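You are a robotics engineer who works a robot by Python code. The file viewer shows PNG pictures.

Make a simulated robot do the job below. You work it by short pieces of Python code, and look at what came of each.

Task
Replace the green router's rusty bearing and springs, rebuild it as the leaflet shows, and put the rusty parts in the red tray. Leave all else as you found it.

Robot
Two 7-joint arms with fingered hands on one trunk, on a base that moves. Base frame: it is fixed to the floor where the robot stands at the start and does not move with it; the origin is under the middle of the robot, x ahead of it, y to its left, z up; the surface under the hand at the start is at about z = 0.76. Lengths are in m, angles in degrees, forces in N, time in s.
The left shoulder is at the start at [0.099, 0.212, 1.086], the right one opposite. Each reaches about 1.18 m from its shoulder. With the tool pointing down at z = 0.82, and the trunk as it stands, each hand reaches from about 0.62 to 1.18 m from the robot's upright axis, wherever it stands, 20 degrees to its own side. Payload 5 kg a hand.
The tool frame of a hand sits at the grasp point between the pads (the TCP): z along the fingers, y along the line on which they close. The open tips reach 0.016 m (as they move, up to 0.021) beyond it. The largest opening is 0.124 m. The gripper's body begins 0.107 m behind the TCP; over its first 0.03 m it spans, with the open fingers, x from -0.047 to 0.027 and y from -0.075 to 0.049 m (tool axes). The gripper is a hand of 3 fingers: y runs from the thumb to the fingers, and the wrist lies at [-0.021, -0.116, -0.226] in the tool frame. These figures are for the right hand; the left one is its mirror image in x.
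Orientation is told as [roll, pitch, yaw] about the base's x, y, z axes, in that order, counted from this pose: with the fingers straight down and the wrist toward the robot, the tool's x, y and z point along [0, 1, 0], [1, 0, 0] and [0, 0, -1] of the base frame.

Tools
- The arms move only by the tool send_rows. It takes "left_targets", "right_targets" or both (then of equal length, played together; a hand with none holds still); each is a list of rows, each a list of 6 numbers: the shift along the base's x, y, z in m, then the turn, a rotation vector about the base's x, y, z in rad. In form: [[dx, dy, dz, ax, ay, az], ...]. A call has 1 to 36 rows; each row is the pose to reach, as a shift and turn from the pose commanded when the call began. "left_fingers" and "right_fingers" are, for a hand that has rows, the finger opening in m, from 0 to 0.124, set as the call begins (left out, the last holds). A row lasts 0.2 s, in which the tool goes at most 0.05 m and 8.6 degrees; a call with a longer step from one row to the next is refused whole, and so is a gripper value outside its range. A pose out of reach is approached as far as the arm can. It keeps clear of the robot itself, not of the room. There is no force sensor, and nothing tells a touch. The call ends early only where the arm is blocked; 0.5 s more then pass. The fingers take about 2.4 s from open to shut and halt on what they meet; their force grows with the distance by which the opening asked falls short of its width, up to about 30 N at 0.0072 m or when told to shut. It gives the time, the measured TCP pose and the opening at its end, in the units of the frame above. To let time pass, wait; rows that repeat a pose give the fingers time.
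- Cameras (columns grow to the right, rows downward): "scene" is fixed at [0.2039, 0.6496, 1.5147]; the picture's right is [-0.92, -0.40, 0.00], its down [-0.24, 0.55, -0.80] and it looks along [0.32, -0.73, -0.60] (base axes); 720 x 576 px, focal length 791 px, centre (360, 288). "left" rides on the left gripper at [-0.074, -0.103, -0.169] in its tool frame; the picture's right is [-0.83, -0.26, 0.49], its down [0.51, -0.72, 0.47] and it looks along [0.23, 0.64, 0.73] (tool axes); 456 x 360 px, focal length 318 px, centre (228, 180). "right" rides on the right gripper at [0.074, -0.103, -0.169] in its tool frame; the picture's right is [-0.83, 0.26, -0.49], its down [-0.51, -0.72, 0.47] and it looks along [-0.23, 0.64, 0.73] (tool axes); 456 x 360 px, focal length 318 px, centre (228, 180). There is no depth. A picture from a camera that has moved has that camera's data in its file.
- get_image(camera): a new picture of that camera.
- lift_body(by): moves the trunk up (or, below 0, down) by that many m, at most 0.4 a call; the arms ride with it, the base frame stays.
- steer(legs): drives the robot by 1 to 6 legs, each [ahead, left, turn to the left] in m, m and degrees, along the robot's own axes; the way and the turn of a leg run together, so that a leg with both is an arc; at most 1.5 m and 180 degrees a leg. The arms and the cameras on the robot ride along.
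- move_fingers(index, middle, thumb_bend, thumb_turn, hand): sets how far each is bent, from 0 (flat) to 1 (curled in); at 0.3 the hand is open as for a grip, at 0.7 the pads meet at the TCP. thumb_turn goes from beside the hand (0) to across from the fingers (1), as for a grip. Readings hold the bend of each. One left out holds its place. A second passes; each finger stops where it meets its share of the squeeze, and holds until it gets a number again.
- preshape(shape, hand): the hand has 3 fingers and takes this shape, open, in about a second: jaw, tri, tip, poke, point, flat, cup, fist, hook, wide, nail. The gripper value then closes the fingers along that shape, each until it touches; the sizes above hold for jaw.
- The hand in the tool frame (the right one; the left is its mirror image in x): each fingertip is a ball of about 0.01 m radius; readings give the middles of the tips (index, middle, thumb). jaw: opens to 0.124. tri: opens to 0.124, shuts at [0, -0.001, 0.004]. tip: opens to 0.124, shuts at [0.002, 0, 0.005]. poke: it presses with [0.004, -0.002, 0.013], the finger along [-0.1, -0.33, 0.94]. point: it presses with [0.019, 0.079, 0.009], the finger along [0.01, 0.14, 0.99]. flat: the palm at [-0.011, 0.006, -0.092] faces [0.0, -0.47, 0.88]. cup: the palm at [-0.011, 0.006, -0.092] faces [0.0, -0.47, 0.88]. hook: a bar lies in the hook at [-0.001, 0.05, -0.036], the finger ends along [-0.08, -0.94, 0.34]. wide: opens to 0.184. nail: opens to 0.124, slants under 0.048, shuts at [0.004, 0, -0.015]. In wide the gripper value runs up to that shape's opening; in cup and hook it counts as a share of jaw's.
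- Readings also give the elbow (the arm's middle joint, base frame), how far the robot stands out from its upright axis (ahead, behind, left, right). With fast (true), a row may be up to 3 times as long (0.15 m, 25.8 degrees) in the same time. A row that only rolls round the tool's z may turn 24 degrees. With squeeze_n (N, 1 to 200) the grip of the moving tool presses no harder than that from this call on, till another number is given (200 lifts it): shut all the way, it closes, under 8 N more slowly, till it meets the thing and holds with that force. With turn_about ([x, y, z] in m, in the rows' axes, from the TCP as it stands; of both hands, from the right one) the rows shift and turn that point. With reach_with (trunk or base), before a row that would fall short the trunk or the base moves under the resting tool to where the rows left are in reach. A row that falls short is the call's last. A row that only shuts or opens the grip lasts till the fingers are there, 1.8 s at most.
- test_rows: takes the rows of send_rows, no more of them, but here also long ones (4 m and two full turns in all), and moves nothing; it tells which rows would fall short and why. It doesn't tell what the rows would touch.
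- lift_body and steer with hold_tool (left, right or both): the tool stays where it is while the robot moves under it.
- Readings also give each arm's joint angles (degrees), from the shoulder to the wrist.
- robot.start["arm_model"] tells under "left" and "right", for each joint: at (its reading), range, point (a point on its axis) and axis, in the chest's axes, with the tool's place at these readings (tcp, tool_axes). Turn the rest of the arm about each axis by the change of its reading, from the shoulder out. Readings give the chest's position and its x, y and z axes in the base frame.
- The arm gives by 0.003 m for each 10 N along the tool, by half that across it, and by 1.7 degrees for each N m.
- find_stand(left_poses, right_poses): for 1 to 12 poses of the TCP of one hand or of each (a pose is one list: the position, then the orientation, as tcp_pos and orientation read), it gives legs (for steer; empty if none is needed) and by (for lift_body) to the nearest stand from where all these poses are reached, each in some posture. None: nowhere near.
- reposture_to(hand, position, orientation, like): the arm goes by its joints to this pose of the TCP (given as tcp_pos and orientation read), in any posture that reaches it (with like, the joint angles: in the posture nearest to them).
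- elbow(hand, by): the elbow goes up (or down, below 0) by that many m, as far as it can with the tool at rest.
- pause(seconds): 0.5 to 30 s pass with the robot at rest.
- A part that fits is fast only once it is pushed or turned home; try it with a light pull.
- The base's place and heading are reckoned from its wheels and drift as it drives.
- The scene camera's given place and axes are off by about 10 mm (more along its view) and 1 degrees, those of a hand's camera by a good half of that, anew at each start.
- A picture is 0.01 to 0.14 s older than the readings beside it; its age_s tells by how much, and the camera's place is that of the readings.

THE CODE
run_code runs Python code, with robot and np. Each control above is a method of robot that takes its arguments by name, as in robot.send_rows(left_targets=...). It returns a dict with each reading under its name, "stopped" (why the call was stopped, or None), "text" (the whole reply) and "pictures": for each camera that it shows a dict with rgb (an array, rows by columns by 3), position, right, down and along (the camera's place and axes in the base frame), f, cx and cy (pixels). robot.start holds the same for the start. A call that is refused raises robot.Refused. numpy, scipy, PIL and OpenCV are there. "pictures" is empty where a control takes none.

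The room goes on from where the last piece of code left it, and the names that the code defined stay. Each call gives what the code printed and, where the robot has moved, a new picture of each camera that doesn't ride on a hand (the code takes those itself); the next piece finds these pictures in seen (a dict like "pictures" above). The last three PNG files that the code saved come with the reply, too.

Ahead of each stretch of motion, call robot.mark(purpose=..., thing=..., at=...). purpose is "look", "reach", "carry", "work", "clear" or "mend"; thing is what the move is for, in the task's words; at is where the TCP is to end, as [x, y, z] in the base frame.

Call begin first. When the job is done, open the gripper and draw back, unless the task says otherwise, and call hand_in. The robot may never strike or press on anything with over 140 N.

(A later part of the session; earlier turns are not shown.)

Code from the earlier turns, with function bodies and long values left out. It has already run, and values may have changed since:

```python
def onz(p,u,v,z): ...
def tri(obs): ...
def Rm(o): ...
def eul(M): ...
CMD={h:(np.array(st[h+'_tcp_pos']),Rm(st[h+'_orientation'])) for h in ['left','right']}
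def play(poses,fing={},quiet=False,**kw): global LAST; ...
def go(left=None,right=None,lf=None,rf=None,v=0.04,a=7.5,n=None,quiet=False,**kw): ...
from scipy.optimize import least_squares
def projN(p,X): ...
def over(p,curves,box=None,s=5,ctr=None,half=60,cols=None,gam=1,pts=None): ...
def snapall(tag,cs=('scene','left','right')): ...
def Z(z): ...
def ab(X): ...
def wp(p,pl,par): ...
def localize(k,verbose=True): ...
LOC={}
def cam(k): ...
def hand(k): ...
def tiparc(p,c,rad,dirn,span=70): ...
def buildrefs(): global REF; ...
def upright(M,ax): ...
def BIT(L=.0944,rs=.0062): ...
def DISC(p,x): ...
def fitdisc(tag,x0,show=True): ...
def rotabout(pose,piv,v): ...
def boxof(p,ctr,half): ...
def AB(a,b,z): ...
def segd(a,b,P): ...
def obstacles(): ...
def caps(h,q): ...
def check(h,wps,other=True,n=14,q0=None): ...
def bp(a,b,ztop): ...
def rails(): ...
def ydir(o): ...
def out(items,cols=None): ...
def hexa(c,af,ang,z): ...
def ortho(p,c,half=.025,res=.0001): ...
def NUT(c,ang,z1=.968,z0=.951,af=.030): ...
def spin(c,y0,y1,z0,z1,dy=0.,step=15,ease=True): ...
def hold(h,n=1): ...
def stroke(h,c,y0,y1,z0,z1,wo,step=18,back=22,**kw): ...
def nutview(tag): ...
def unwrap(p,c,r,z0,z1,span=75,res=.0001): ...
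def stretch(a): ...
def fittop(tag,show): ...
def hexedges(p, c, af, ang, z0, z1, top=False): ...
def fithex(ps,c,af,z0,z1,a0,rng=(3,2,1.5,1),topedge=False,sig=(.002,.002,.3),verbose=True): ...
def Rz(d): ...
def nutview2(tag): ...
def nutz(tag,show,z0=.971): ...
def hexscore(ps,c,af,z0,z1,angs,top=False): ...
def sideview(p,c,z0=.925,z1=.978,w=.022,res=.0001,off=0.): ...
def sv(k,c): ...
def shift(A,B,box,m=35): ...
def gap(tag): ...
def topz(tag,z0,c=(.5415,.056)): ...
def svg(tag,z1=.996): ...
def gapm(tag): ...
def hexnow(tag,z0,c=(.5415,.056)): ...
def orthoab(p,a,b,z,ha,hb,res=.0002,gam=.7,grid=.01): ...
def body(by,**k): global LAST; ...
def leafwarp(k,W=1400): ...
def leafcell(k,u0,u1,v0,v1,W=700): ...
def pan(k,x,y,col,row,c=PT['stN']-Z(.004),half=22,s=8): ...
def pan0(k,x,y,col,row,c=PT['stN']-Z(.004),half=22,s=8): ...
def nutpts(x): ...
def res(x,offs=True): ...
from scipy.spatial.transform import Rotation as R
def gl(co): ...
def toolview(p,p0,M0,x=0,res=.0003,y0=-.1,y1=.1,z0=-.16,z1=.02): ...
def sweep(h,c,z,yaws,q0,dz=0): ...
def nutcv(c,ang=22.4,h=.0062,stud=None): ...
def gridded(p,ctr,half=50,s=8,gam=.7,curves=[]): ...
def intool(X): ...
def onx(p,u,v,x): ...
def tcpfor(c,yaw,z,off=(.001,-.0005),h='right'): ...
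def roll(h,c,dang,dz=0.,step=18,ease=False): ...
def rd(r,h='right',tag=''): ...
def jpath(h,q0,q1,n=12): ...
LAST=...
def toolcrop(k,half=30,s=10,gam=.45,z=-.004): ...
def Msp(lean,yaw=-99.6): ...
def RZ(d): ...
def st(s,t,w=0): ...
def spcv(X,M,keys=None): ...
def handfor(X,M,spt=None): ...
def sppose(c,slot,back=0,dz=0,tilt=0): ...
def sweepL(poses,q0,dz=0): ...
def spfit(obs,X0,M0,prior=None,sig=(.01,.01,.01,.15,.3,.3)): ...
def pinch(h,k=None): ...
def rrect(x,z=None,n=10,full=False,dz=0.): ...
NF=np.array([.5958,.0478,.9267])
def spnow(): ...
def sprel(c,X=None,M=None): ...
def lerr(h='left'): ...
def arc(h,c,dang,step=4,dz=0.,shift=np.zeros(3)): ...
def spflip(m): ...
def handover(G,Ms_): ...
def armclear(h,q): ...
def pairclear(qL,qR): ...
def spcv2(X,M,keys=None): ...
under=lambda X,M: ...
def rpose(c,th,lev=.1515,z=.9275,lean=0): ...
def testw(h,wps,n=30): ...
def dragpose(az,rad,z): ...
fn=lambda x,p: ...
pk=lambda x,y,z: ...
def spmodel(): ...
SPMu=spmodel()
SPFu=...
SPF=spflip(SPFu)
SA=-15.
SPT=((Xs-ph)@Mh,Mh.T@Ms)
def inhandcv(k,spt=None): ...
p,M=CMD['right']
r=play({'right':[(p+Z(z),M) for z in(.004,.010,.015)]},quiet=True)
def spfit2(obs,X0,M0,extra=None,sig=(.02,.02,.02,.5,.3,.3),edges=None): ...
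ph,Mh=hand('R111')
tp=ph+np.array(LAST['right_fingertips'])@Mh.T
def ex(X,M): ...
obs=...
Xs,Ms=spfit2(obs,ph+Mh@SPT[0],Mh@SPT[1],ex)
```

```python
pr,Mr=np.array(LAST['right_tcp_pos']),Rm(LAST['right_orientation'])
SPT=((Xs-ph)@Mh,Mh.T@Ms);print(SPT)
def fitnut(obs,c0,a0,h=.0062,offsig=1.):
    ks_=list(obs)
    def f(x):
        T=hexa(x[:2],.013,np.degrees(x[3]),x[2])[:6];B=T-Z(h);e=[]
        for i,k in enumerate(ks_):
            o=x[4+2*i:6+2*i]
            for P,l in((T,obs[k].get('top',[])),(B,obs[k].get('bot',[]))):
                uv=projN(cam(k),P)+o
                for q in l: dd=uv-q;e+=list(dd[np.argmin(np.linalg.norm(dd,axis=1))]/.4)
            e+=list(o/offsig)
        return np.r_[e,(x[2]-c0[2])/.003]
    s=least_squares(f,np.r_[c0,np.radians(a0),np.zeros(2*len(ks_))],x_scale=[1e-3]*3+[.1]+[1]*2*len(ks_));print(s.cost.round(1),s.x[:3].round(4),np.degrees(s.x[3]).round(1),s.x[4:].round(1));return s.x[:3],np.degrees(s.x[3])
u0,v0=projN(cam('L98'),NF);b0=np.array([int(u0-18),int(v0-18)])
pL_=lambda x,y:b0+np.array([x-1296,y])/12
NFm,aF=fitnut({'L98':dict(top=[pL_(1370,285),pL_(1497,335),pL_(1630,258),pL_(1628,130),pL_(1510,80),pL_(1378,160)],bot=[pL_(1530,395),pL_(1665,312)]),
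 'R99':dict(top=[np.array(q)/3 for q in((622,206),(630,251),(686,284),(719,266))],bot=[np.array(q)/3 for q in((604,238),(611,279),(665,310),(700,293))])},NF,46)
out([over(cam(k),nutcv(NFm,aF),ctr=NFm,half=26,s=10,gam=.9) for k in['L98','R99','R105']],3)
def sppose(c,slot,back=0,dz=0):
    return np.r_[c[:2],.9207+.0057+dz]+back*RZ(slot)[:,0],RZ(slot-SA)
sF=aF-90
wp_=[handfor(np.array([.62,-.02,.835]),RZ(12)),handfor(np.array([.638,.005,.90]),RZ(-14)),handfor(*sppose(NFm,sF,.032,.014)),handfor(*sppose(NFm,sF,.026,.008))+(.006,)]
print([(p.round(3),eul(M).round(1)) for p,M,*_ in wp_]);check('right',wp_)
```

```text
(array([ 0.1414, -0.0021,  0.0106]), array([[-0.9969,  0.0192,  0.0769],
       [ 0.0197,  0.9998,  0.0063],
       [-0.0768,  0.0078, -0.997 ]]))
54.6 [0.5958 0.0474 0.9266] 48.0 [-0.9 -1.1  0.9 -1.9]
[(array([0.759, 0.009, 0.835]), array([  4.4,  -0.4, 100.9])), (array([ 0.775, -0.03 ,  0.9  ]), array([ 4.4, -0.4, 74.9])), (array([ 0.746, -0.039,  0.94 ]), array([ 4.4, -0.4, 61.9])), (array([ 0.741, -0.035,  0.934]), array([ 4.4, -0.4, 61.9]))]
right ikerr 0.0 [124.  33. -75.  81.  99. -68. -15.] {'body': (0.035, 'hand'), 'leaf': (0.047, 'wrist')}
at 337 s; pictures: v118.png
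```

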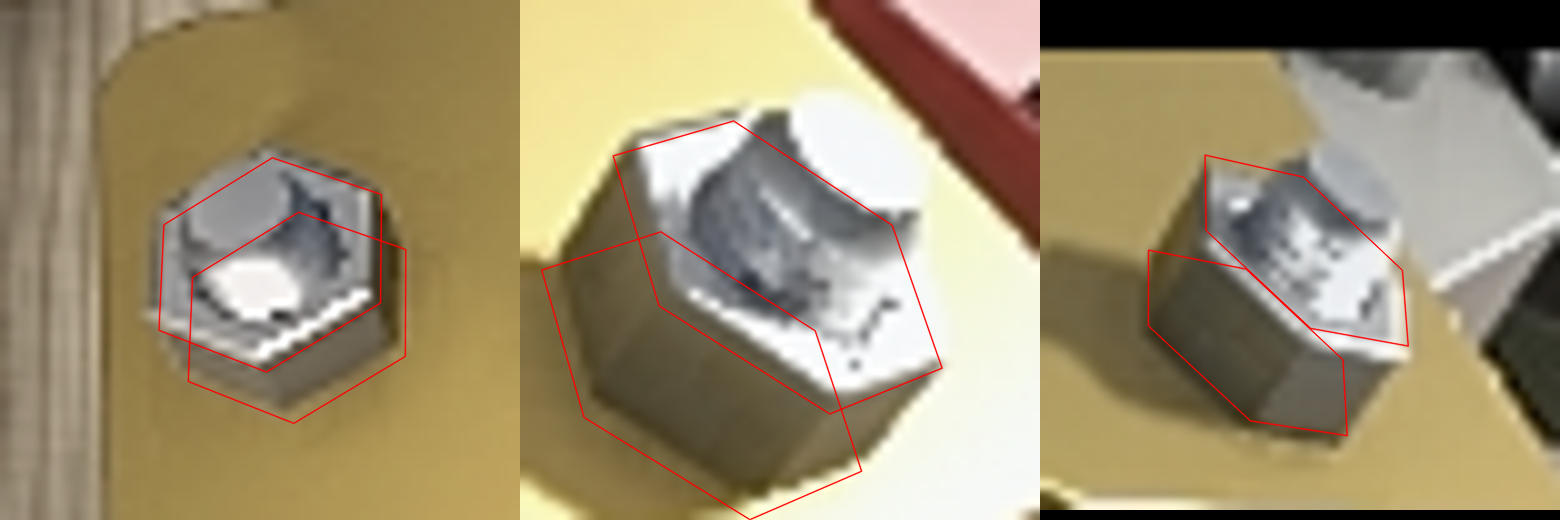

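```python
NF=NFm.copy()
robot.mark(purpose='carry',thing='spanner to the far nut',at=[float(x) for x in wp_[-1][0]])
r=go(right=wp_,v=.025,a=5,quiet=True);rd(r);print(r['right_fingertips'])
snapall(112,('scene','right'))
def spnow(k=None):
    pr,Mr=hand(k) if k else (np.array(LAST['right_tcp_pos']),Rm(LAST['right_orientation']));return pr+Mr@SPT[0],Mr@SPT[1]
sprel(NF);Xs,Ms=spnow('R112');sprel(NF,Xs,Ms)
out([gridded(cam('S112'),Xs+Ms@[.03,0,0],(55,38),8,gam=.6,curves=spcv(Xs,Ms)),gridded(cam('R112'),onz(cam('R112'),60,135,.93),(60,55),7,gam=.9,curves=spcv(Xs,Ms)+nutcv(NF,aF))],2)
```

```text
t 340.5 w 0.0103 [0.7407, -0.0361, 0.9365] [4.6, -0.6, 61.8] err [-0.5 -1.1  2.4] [0.0123, 0.0116, 0.0041] [0.0007, -0.0147, 0.0027] None 
[[0.0123, 0.0116, 0.0041], [-0.0119, 0.0165, 0.0047], [0.0007, -0.0147, 0.0027]]
jaw: back,side,up mm [26.3 -0.9 10.8] slot az -42.1 roll,pitch [0.2 0.2]
jaw: back,side,up mm [25.  -0.3  9.9] slot az -42.1 roll,pitch [0.3 0.2]
box (193, 256, 303, 332)
box (0, 80, 119, 190)
at 340 s; pictures: scene, v119.png
```

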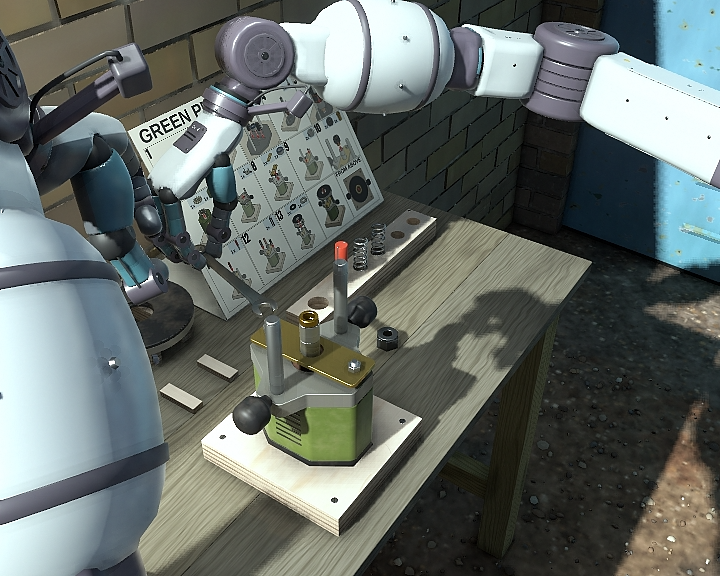

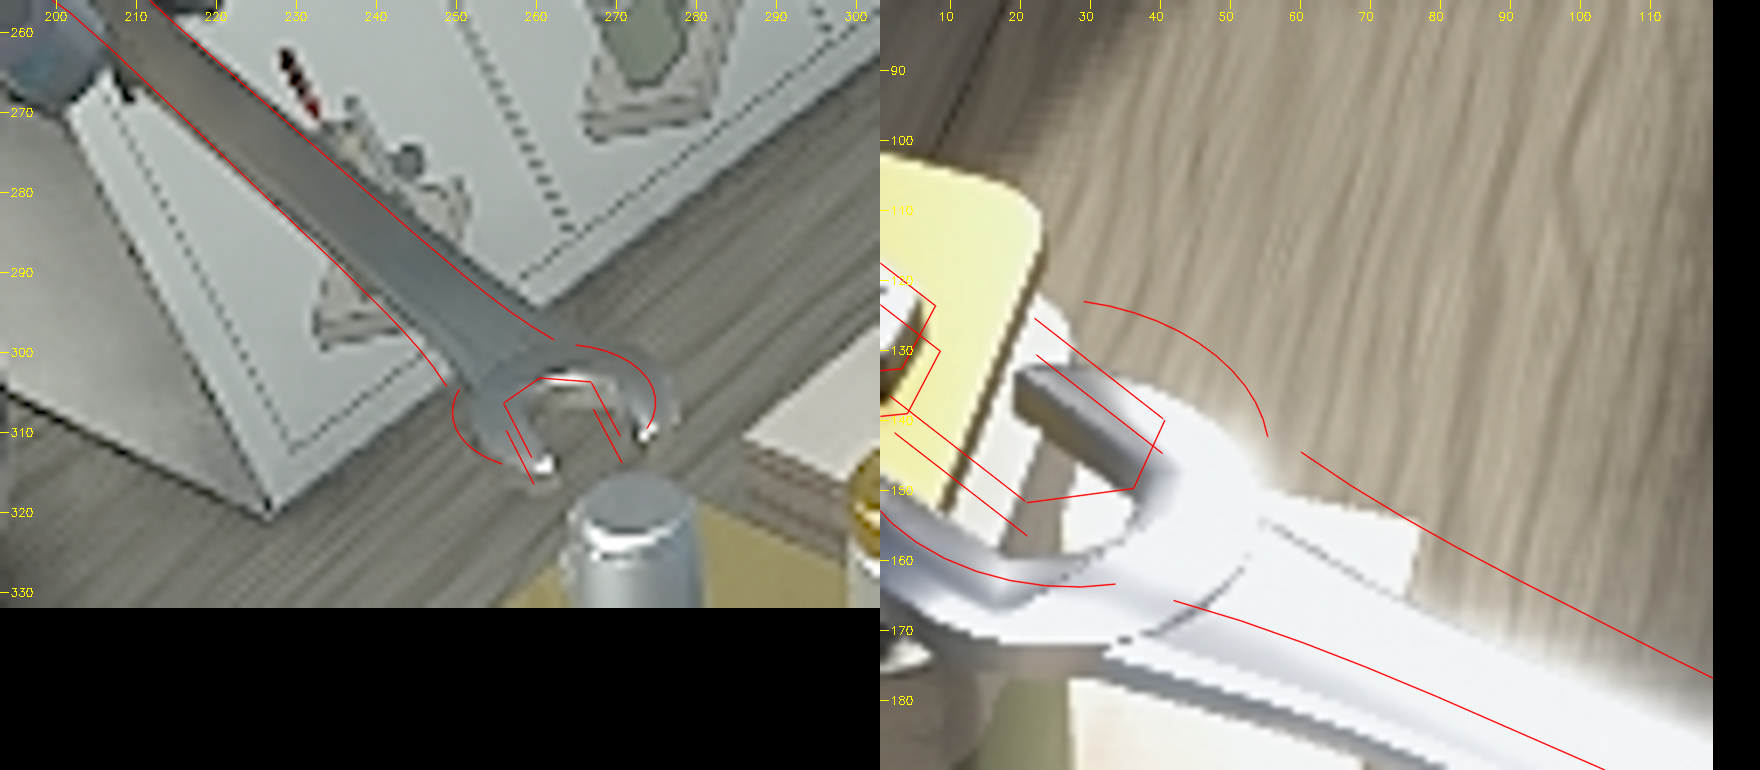

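```python
localize('R112')
ph,Mh=hand('R112');tp=ph+np.array(LAST['right_fingertips'])@Mh.T
obs=[('R112','tr',20.3,133.2),('R112','cr',38.2,148.3),('R112','cl',18.2,159.8),('R112','apex',35,156.5,1),('S112','tr',261.2,314.2),('S112','tl',273.8,310.2)]
for nm in['tr']: print(nm,tri([(cam(k),u,v) for k,n_,u,v,*_ in obs if n_==nm]))
Xs,Ms=spfit2(obs,Xs,Ms,ex);print(((tp-Xs)@Ms).round(4));sprel(NF,Xs,Ms)
out([gridded(cam('S112'),Xs+Ms@[.04,0,0],(55,45),8,gam=.6,curves=spcv(Xs,Ms)),over(cam('R112'),spcv(Xs,Ms)+nutcv(NF,aF),box=(0,100,300,280),s=3,gam=1.3)],2)
```

```text
R112 42 dp [-0.   1.6  0.1] [0.01 0.14 0.23] sd [0.35 0.39 0.52]
tr (array([0.6104, 0.0397, 0.9333]), [array([ 0.1, -0. ]), array([0.1, 0. ])])
res [-1.5  0.2  0.8 -0.5  1.5 -0.3 -1.3  0.7  1.  -0.2 -0.6  0.5  0.   1.3
  0.2] sd [0.0001 0.0003 0.0004 0.0321 0.0186 0.0089]
X [0.6132 0.0272 0.9348] roll,pitch,yaw [ -3.3   0.2 -26.1]
[[ 0.1283  0.0137 -0.001 ]
 [ 0.1525  0.018  -0.0033]
 [ 0.1391 -0.0129 -0.0024]]
jaw: back,side,up mm [26.4 -3.8  8.4] slot az -41.1 roll,pitch [-3.3  0.2]
box (190, 245, 300, 335)
at 340 s; pictures: v120.png
```

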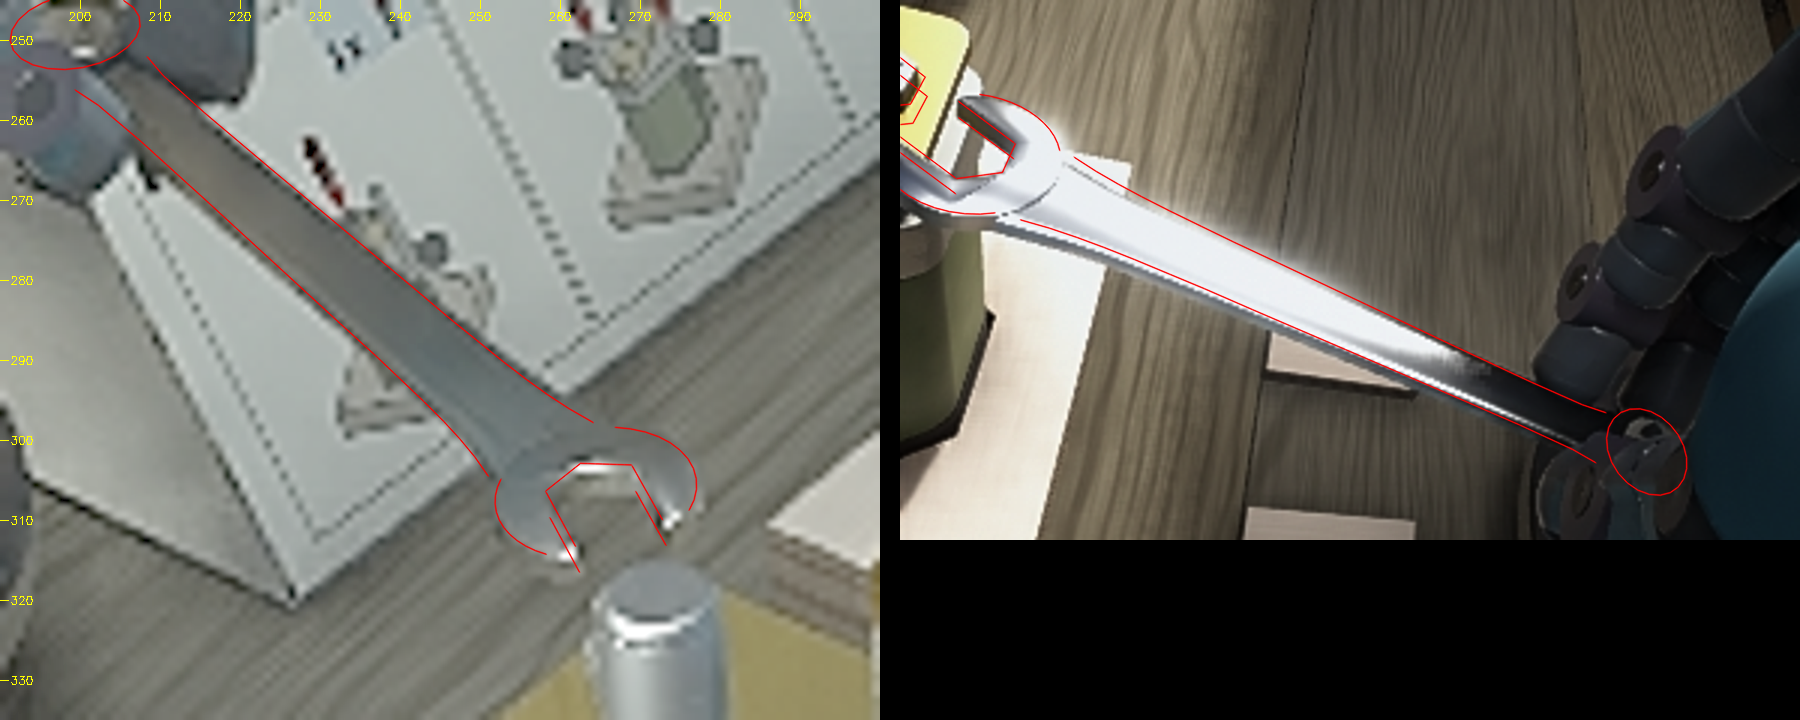

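```python
def setSPT(X,M):
    global SPT
    pr,Mr=np.array(LAST['right_tcp_pos']),Rm(LAST['right_orientation']);SPT=((X-pr)@Mr,Mr.T@M)
def jawcmd(c,slot,back,dz,X,M,keeproll=0.):
    # command that takes the measured jaw (X,M) to the wanted pose
    Xw,Mw=sppose(c,slot,back,dz);Mw=Mw@R.from_euler('x',keeproll,degrees=True).as_matrix();Q=Mw@M.T;p,Mc=CMD['right'];return Xw+Q@(p-X),Q@Mc
setSPT(Xs,Ms)
w1=jawcmd(NF,sF,.0175,.005,Xs,Ms,-1.5);w2=jawcmd(NF,sF,.016,.0003,Xs,Ms,-1.5)
r=go(right=[w1+(.006,),w2+(.003,)],a=2,quiet=True);rd(r);sprel(NF)
snapall(113,('scene','right'));Xs,Ms=spnow()
def jawview(tag,c,ang,X,M,gam=.9):
    out([gridded(cam(f'S{tag}'),X+M@[.01,0,0],(45,38),9,gam=.6,curves=spcv(X,M)),gridded(cam(f'R{tag}'),onz(cam(f'R{tag}'),45,145,.93),(45,45),8,gam=gam,curves=spcv(X,M)+nutcv(c,ang))],2)
jawview(113,NF,aF,Xs,Ms)
```

```text
t 341.8 w 0.0102 [0.7348, -0.0283, 0.9265] [4.3, -2.4, 60.8] err [ 0.1 -0.8 -0. ] [0.0123, 0.0116, 0.0041] [0.0002, -0.0159, 0.0029] None 
jaw: back,side,up mm [16.1  1.  -2.5] slot az -42.1 roll,pitch [-1.5 -0.2]
box (214, 277, 304, 353)
box (0, 99, 89, 189)
at 342 s; pictures: scene, v121.png
```

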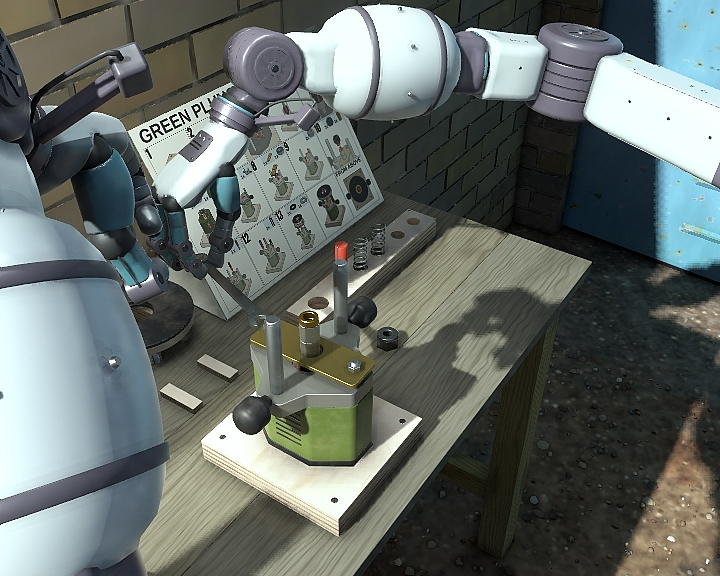

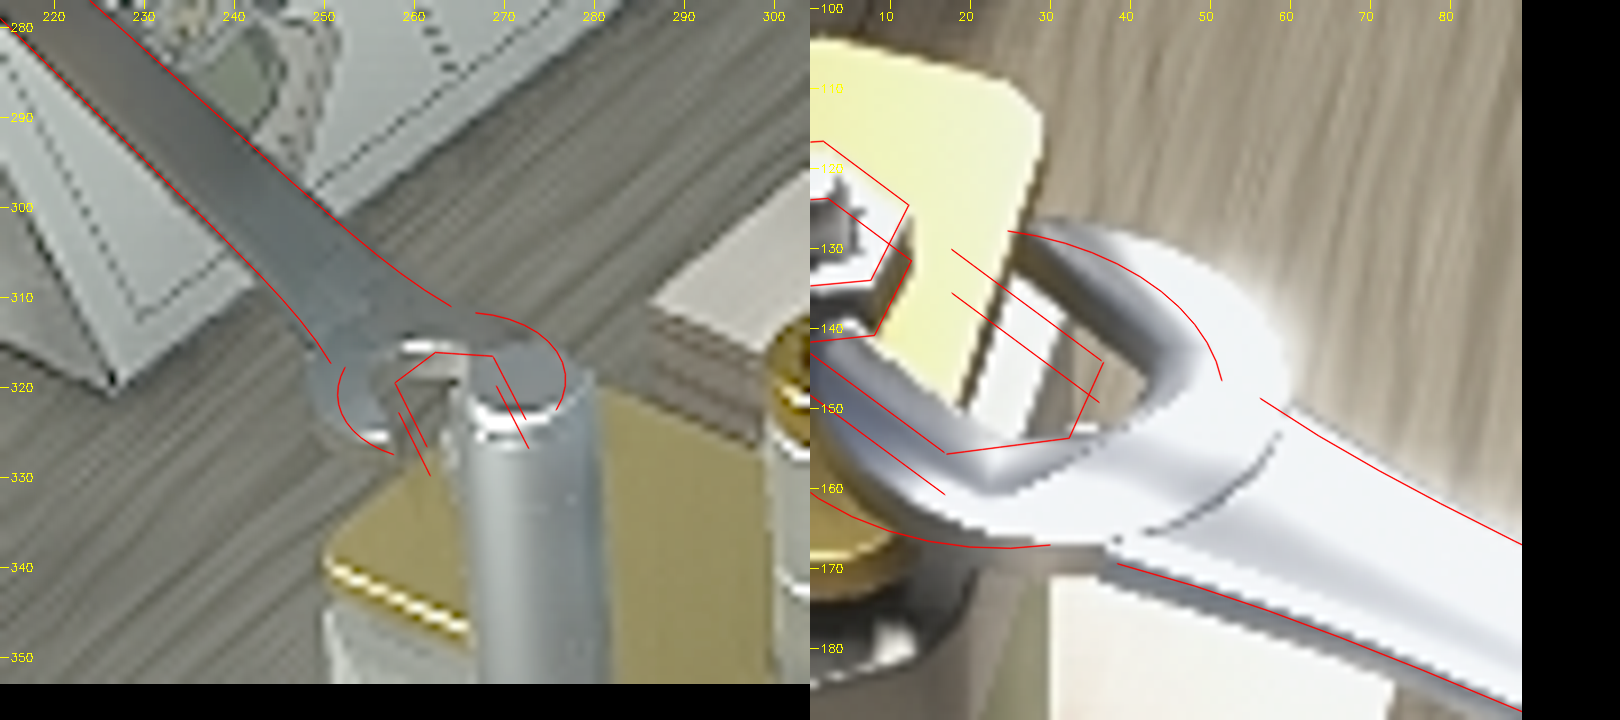

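```python
localize('R113')
ph,Mh=hand('R113');tp=ph+np.array(LAST['right_fingertips'])@Mh.T;print(ph,LAST['right_tcp_pos'])
obs=[('R113','tr',26.5,127.3),('R113','cr',44.8,142.5),('R113','cl',24.5,154.2),('R113','apex',41.5,150.5,1),('R113','tl',4.3,139,.8),('S113','tr',256.3,325.5)]
for nm in['tr']: print(nm,tri([(cam(k),u,v) for k,n_,u,v,*_ in obs if n_==nm]))
Xs,Ms=spfit2(obs,Xs,Ms,ex);print(((tp-Xs)@Ms).round(4));sprel(NF,Xs,Ms)
out([over(cam(k),spcv(*(((Xs,Ms)) if k=='R113' else spnow(k)))+(nutcv(NF,aF) if k=='R113' else []),box=(0,100,300,280),s=3,gam=.8) for k in['R113']]+[over(cam(k),[],box=(180,190,290,280),s=6,gam=.5) for k in['R111','R112','R113']],2)
```

```text
R113 24 dp [-0.8  2.1  1. ] [0.09 0.06 0.16] sd [0.38 0.41 0.58]
[ 0.7343 -0.0261  0.9266] [0.7348, -0.0283, 0.9265]
tr (array([0.6094, 0.0525, 0.9263]), [array([ 1. , -0.3]), array([0.5, 0.1])])
res [ 0.2 -0.5  0.2 -0.1  1.4 -0.3 -1.7  1.2 -0.3 -0.1  1.6  0.5 -0.1  0.5
 -0.2] sd [0.0001 0.0004 0.0005 0.037  0.0184 0.0092]
X [0.6115 0.04   0.9267] roll,pitch,yaw [  1.8   0.1 -28.8]
[[ 0.1269  0.013  -0.0028]
 [ 0.1527  0.0165 -0.0046]
 [ 0.1389 -0.0146 -0.0028]]
jaw: back,side,up mm [16.4  5.5  0.3] slot az -43.8 roll,pitch [1.8 0.1]
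at 342 s; pictures: v122.png
```

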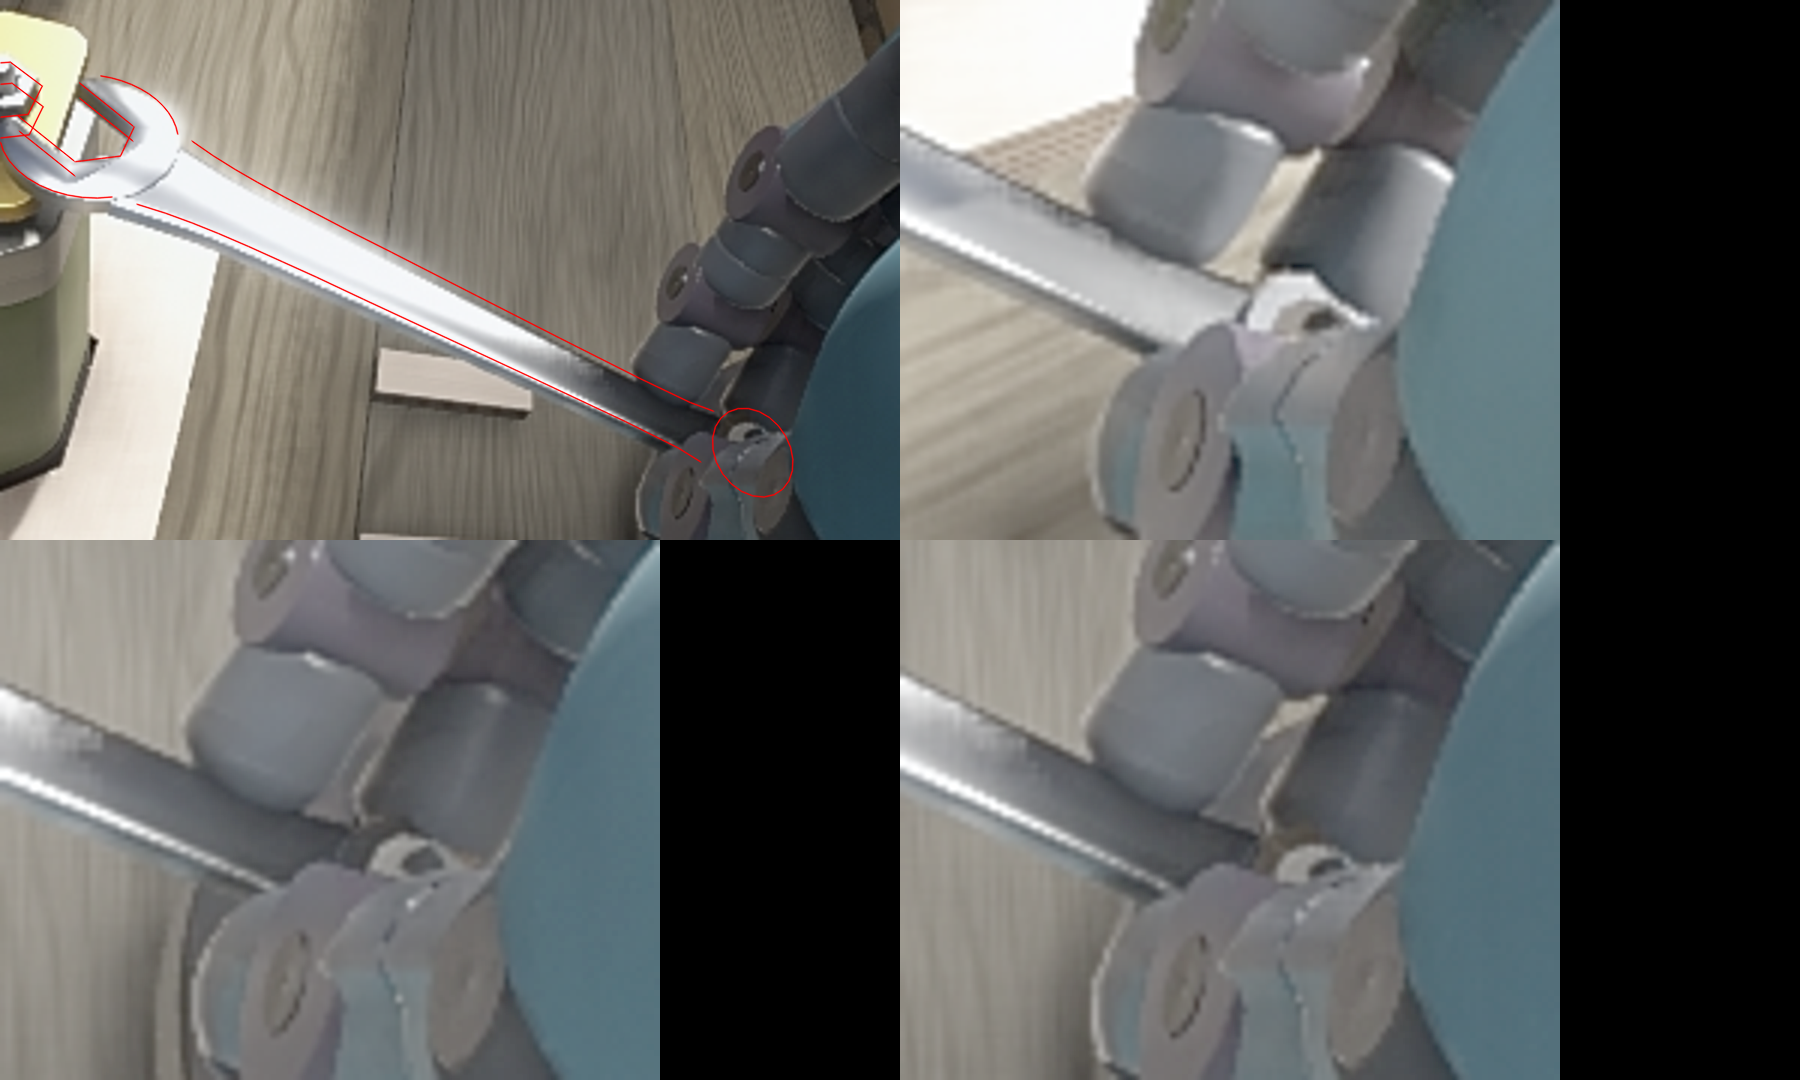

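```python
setSPT(Xs,Ms);p,M=CMD['right'];d=RZ(sF)@[-.0005,-.005,0]+Z(.001)
r=play({'right':[(p+d*.5,M),(p+d,M),(p+d,M)]},quiet=True);rd(r);sprel(NF)
snapall(114,('scene','right'));Xs,Ms=spnow();jawview(114,NF,aF,Xs,Ms)
```

```text
t 342.5 w 0.0102 [0.7321, -0.0303, 0.9283] [4.3, -2.5, 60.6] err [1.1 0.6 0.8] [0.0123, 0.0116, 0.0041] [0.0008, -0.0157, 0.0026] None 
jaw: back,side,up mm [15.7  2.7  2.1] slot az -44.0 roll,pitch [1.9 0.1]
box (213, 274, 303, 350)
box (0, 99, 90, 189)
at 343 s; pictures: scene, v123.png
```

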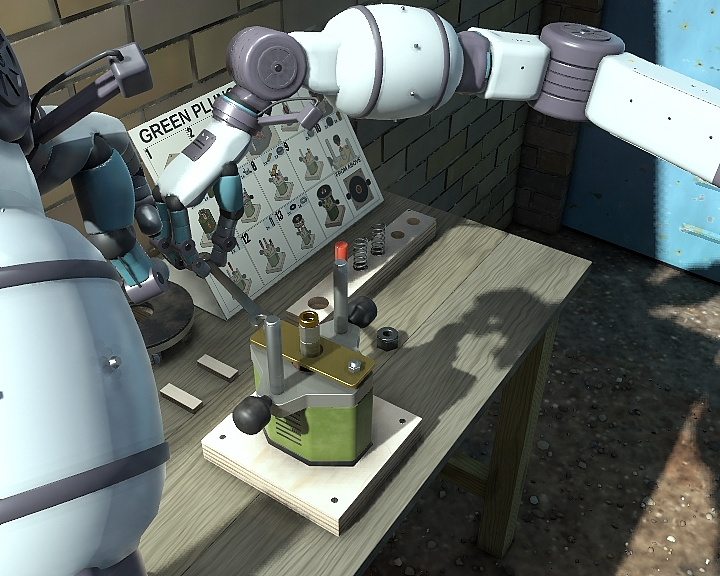

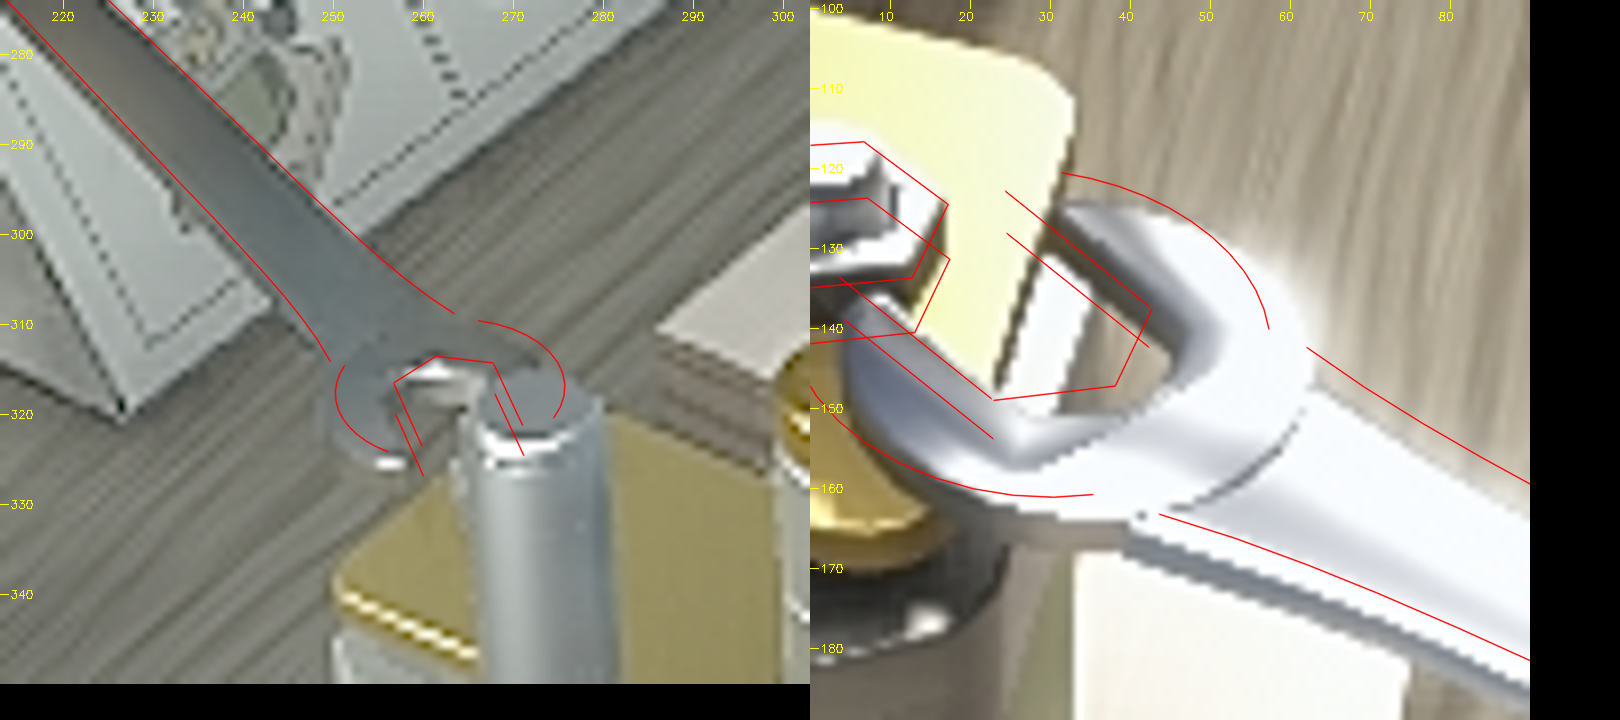

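```python
p,M=CMD['right']
r=play({'right':[(p+Z(.0005),RZ(2)@M),(p+Z(.001),RZ(4)@M),(p+Z(.001),RZ(4)@M)]},quiet=True);rd(r);print(r['right_fingertips']);sprel(NF)
snapall(115,('scene','right'));Xs,Ms=spnow();jawview(115,NF,aF,Xs,Ms)
```

```text
t 343.6 w 0.0099 [0.7304, -0.0294, 0.9295] [4.3, -2.4, 64.9] err [-0.6  1.5  1. ] [0.0123, 0.0116, 0.0041] [0.0008, -0.0157, 0.0026] None 
[[0.0123, 0.0116, 0.0041], [-0.0126, 0.0148, 0.0037], [0.0008, -0.0157, 0.0026]]
jaw: back,side,up mm [16.3 -9.2  3.3] slot az -39.7 roll,pitch [1.8 0.1]
box (221, 271, 311, 347)
box (0, 100, 90, 190)
at 344 s; pictures: scene, v124.png
```

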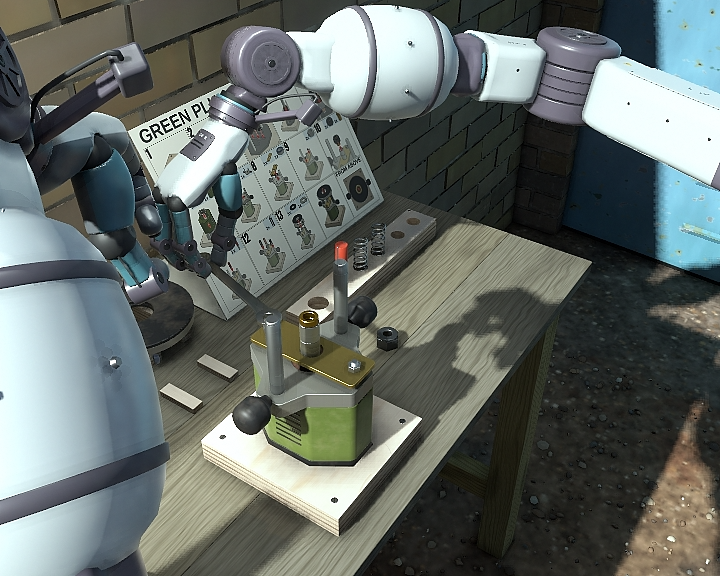

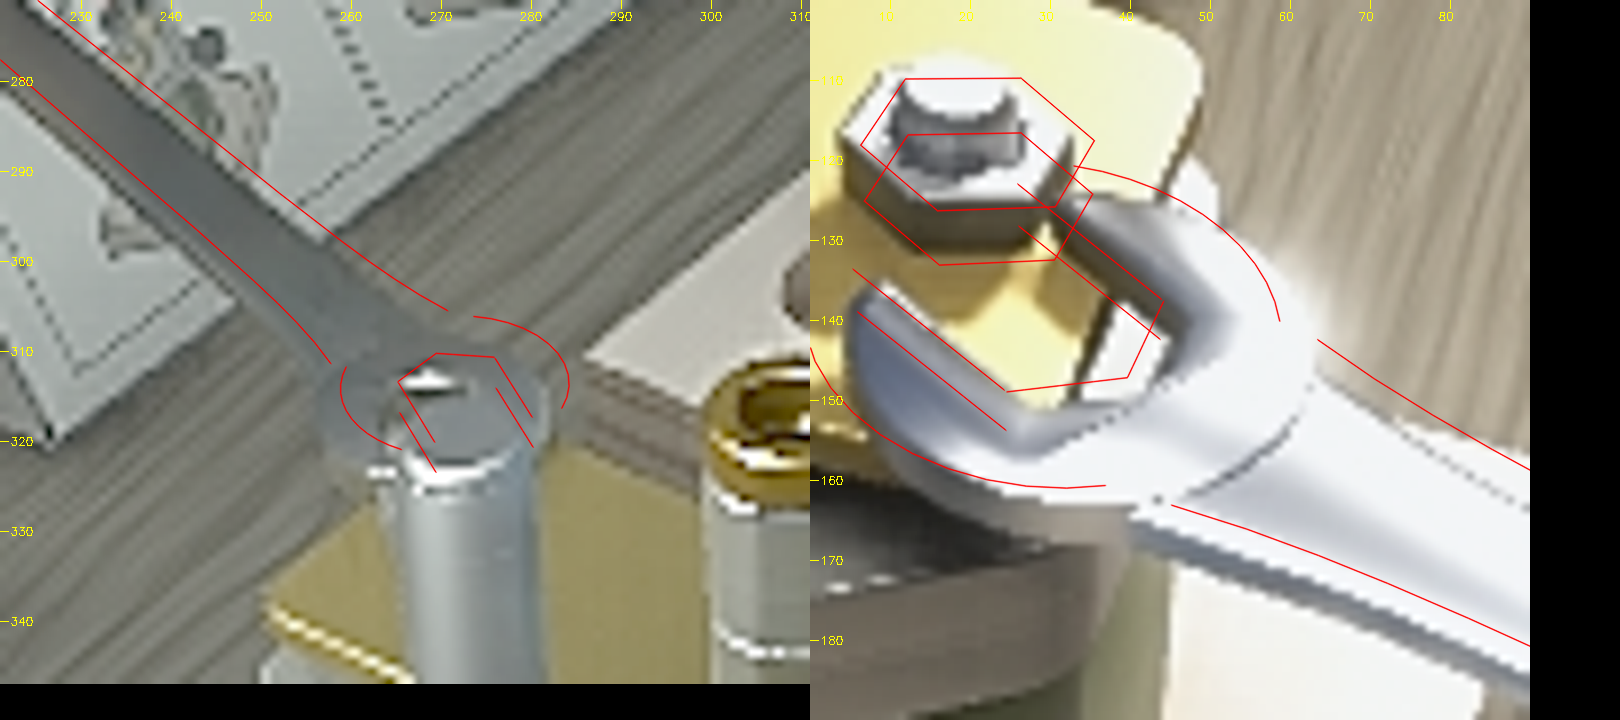

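```python
ph,Mh=hand('R115');tp=ph+np.array(LAST['right_fingertips'])@Mh.T
nt=np.mean([onz(cam('R115'),u,v,.9267) for u,v in((3.5,116.5),(32.9,116.9),(28.1,124.6),(8.7,108.8))],0);print('nut in this picture',nt,nt-NF)
def shiftcam(k,d):
    p=dict(cam(k));p['position']=np.array(p['position'])+d;LOC[k]=p
shiftcam('R115',NF-nt)
ph,Mh=hand('R115');tp=ph+np.array(LAST['right_fingertips'])@Mh.T;print(ph,LAST['right_tcp_pos'])
obs=[('R115','tr',31.3,124.5),('R115','cr',49,140),('R115','cl',28,152),('R115','apex',45.5,148,1),('R115','tl',9,136,.8),('S115','tr',263.3,323.4)]
Xs,Ms=spfit2(obs,Xs,Ms,ex);print(((tp-Xs)@Ms).round(4));sprel(NF,Xs,Ms);jawview(115,NF,aF,Xs,Ms)
```

```text
nut in this picture [0.5943 0.0478 0.9267] [-0.0015  0.0005  0.0001]
[ 0.7317 -0.0306  0.9287] [0.7304, -0.0294, 0.9295]
res [ 0.9 -0.4 -0.8 -0.3  2.1 -0.9 -2.3  1.2  0.8  0.4  3.7  0.6  0.4  0.7
  0.2] sd [0.0001 0.0004 0.0005 0.0412 0.0187 0.0092]
X [0.6061 0.032  0.925 ] roll,pitch,yaw [  7.   -0.8 -27.3]
[[ 0.1273  0.013  -0.0023]
 [ 0.152   0.0169 -0.0045]
 [ 0.1399 -0.0138  0.0003]]
jaw: back,side,up mm [17.9 -4.5 -1.4] slot az -42.3 roll,pitch [ 7.  -0.8]
box (218, 274, 308, 350)
box (0, 100, 90, 190)
at 344 s; pictures: v125.png
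```

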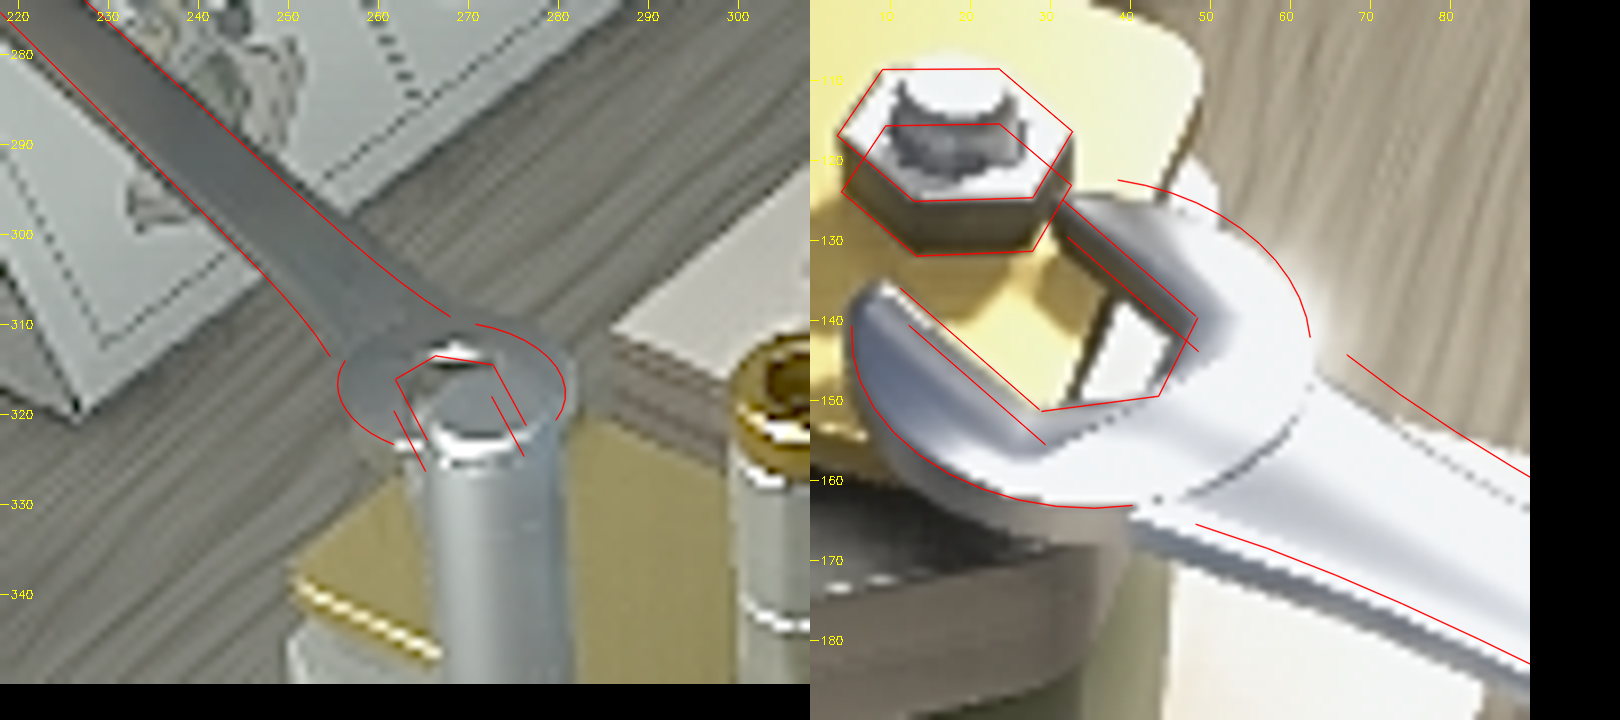

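```python
p,M=CMD['right'];M2=RZ(-2.2)@M;sd=RZ(sF)[:,0]
ps=[(p,M2),(p-Z(.0005),M2)]+[(p-Z(.001)-sd*s,M2) for s in(.002,.005,.008,.011,.014,.0165,.018)]
r=play({'right':ps},quiet=True);rd(r);print(r['right_fingertips'])
snapall(116,('scene','right'));Xs,Ms=spnow()
out([gridded(cam('S116'),NF,(45,38),9,gam=.6),gridded(cam('R116'),onz(cam('R116'),45,145,.93),(45,45),8,gam=.9,curves=nutcv(NF,aF))],2)
```

```text
t 345.8 w 0.0 [0.7182, -0.0171, 0.9281] [4.2, -2.5, 62.7] err [0.6 1.8 0.6] [0.0121, 0.0083, 0.0052] [0.0005, -0.0103, 0.0043] None 
[[0.0121, 0.0083, 0.0052], [-0.012, 0.0079, 0.0048], [0.0005, -0.0103, 0.0043]]
box (224, 288, 314, 364)
box (0, 99, 90, 189)
at 346 s; pictures: scene, v126.png
```

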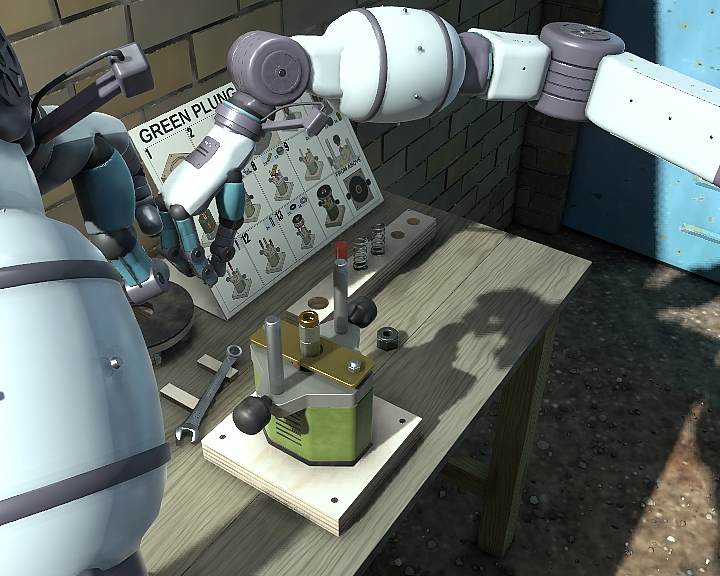

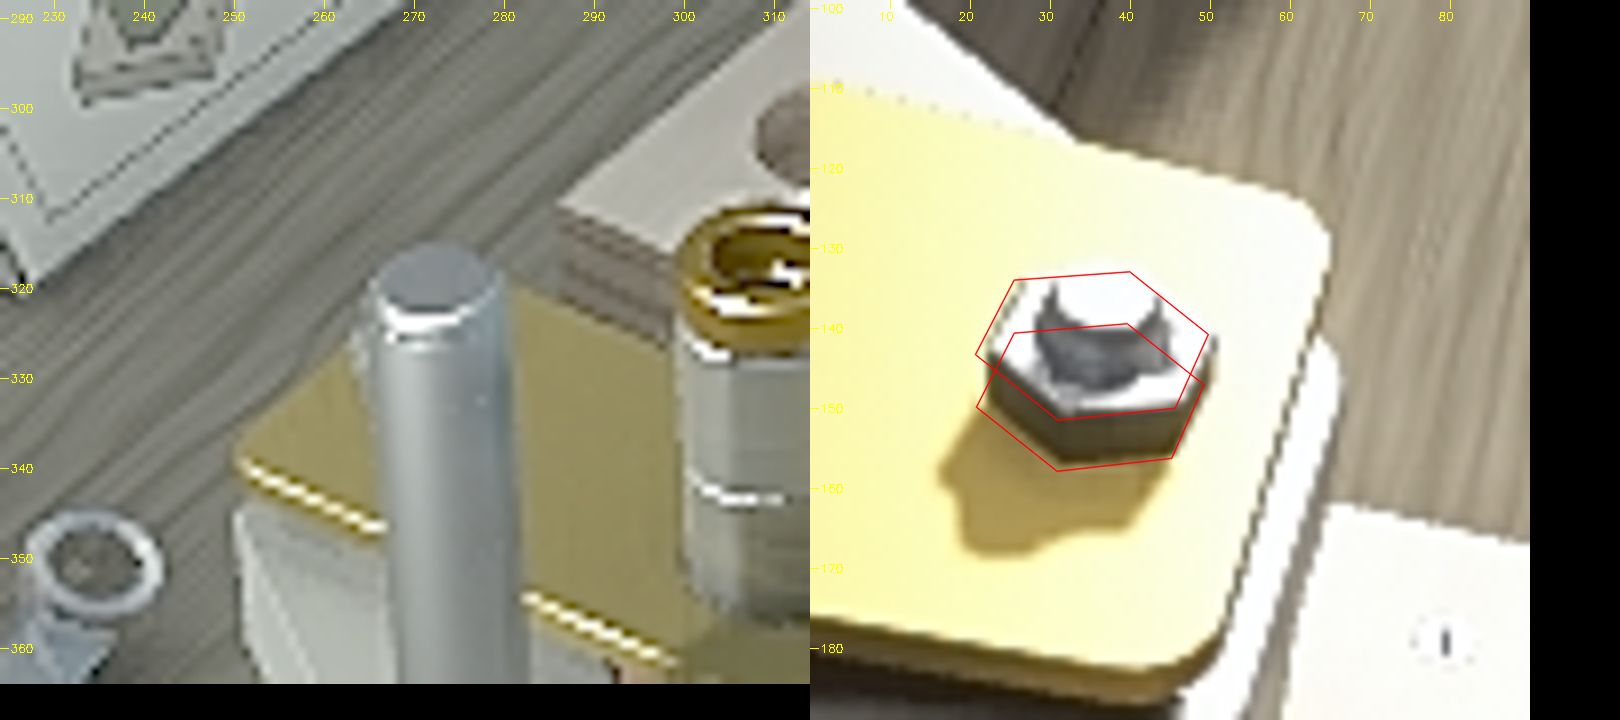

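```python
SPM,SPF,SA=SPMu,SPFu,15.
snapall(117);localize('R117')
out([over(cam('R117'),[],box=(0,0,456,360),s=3,gam=.8)])
out([orthoab(cam('S117'),.69,.17,.7735,.09,.12,res=.00025,gam=.7),orthoab(cam('R117'),.69,.17,.7735,.09,.12,res=.00025,gam=.7)],2)
```

```text
R117 34 dp [-1.5  1.6  0.7] [0.1  0.19 0.15] sd [0.37 0.41 0.56]
at 346 s; pictures: v127.png, v128.png
```

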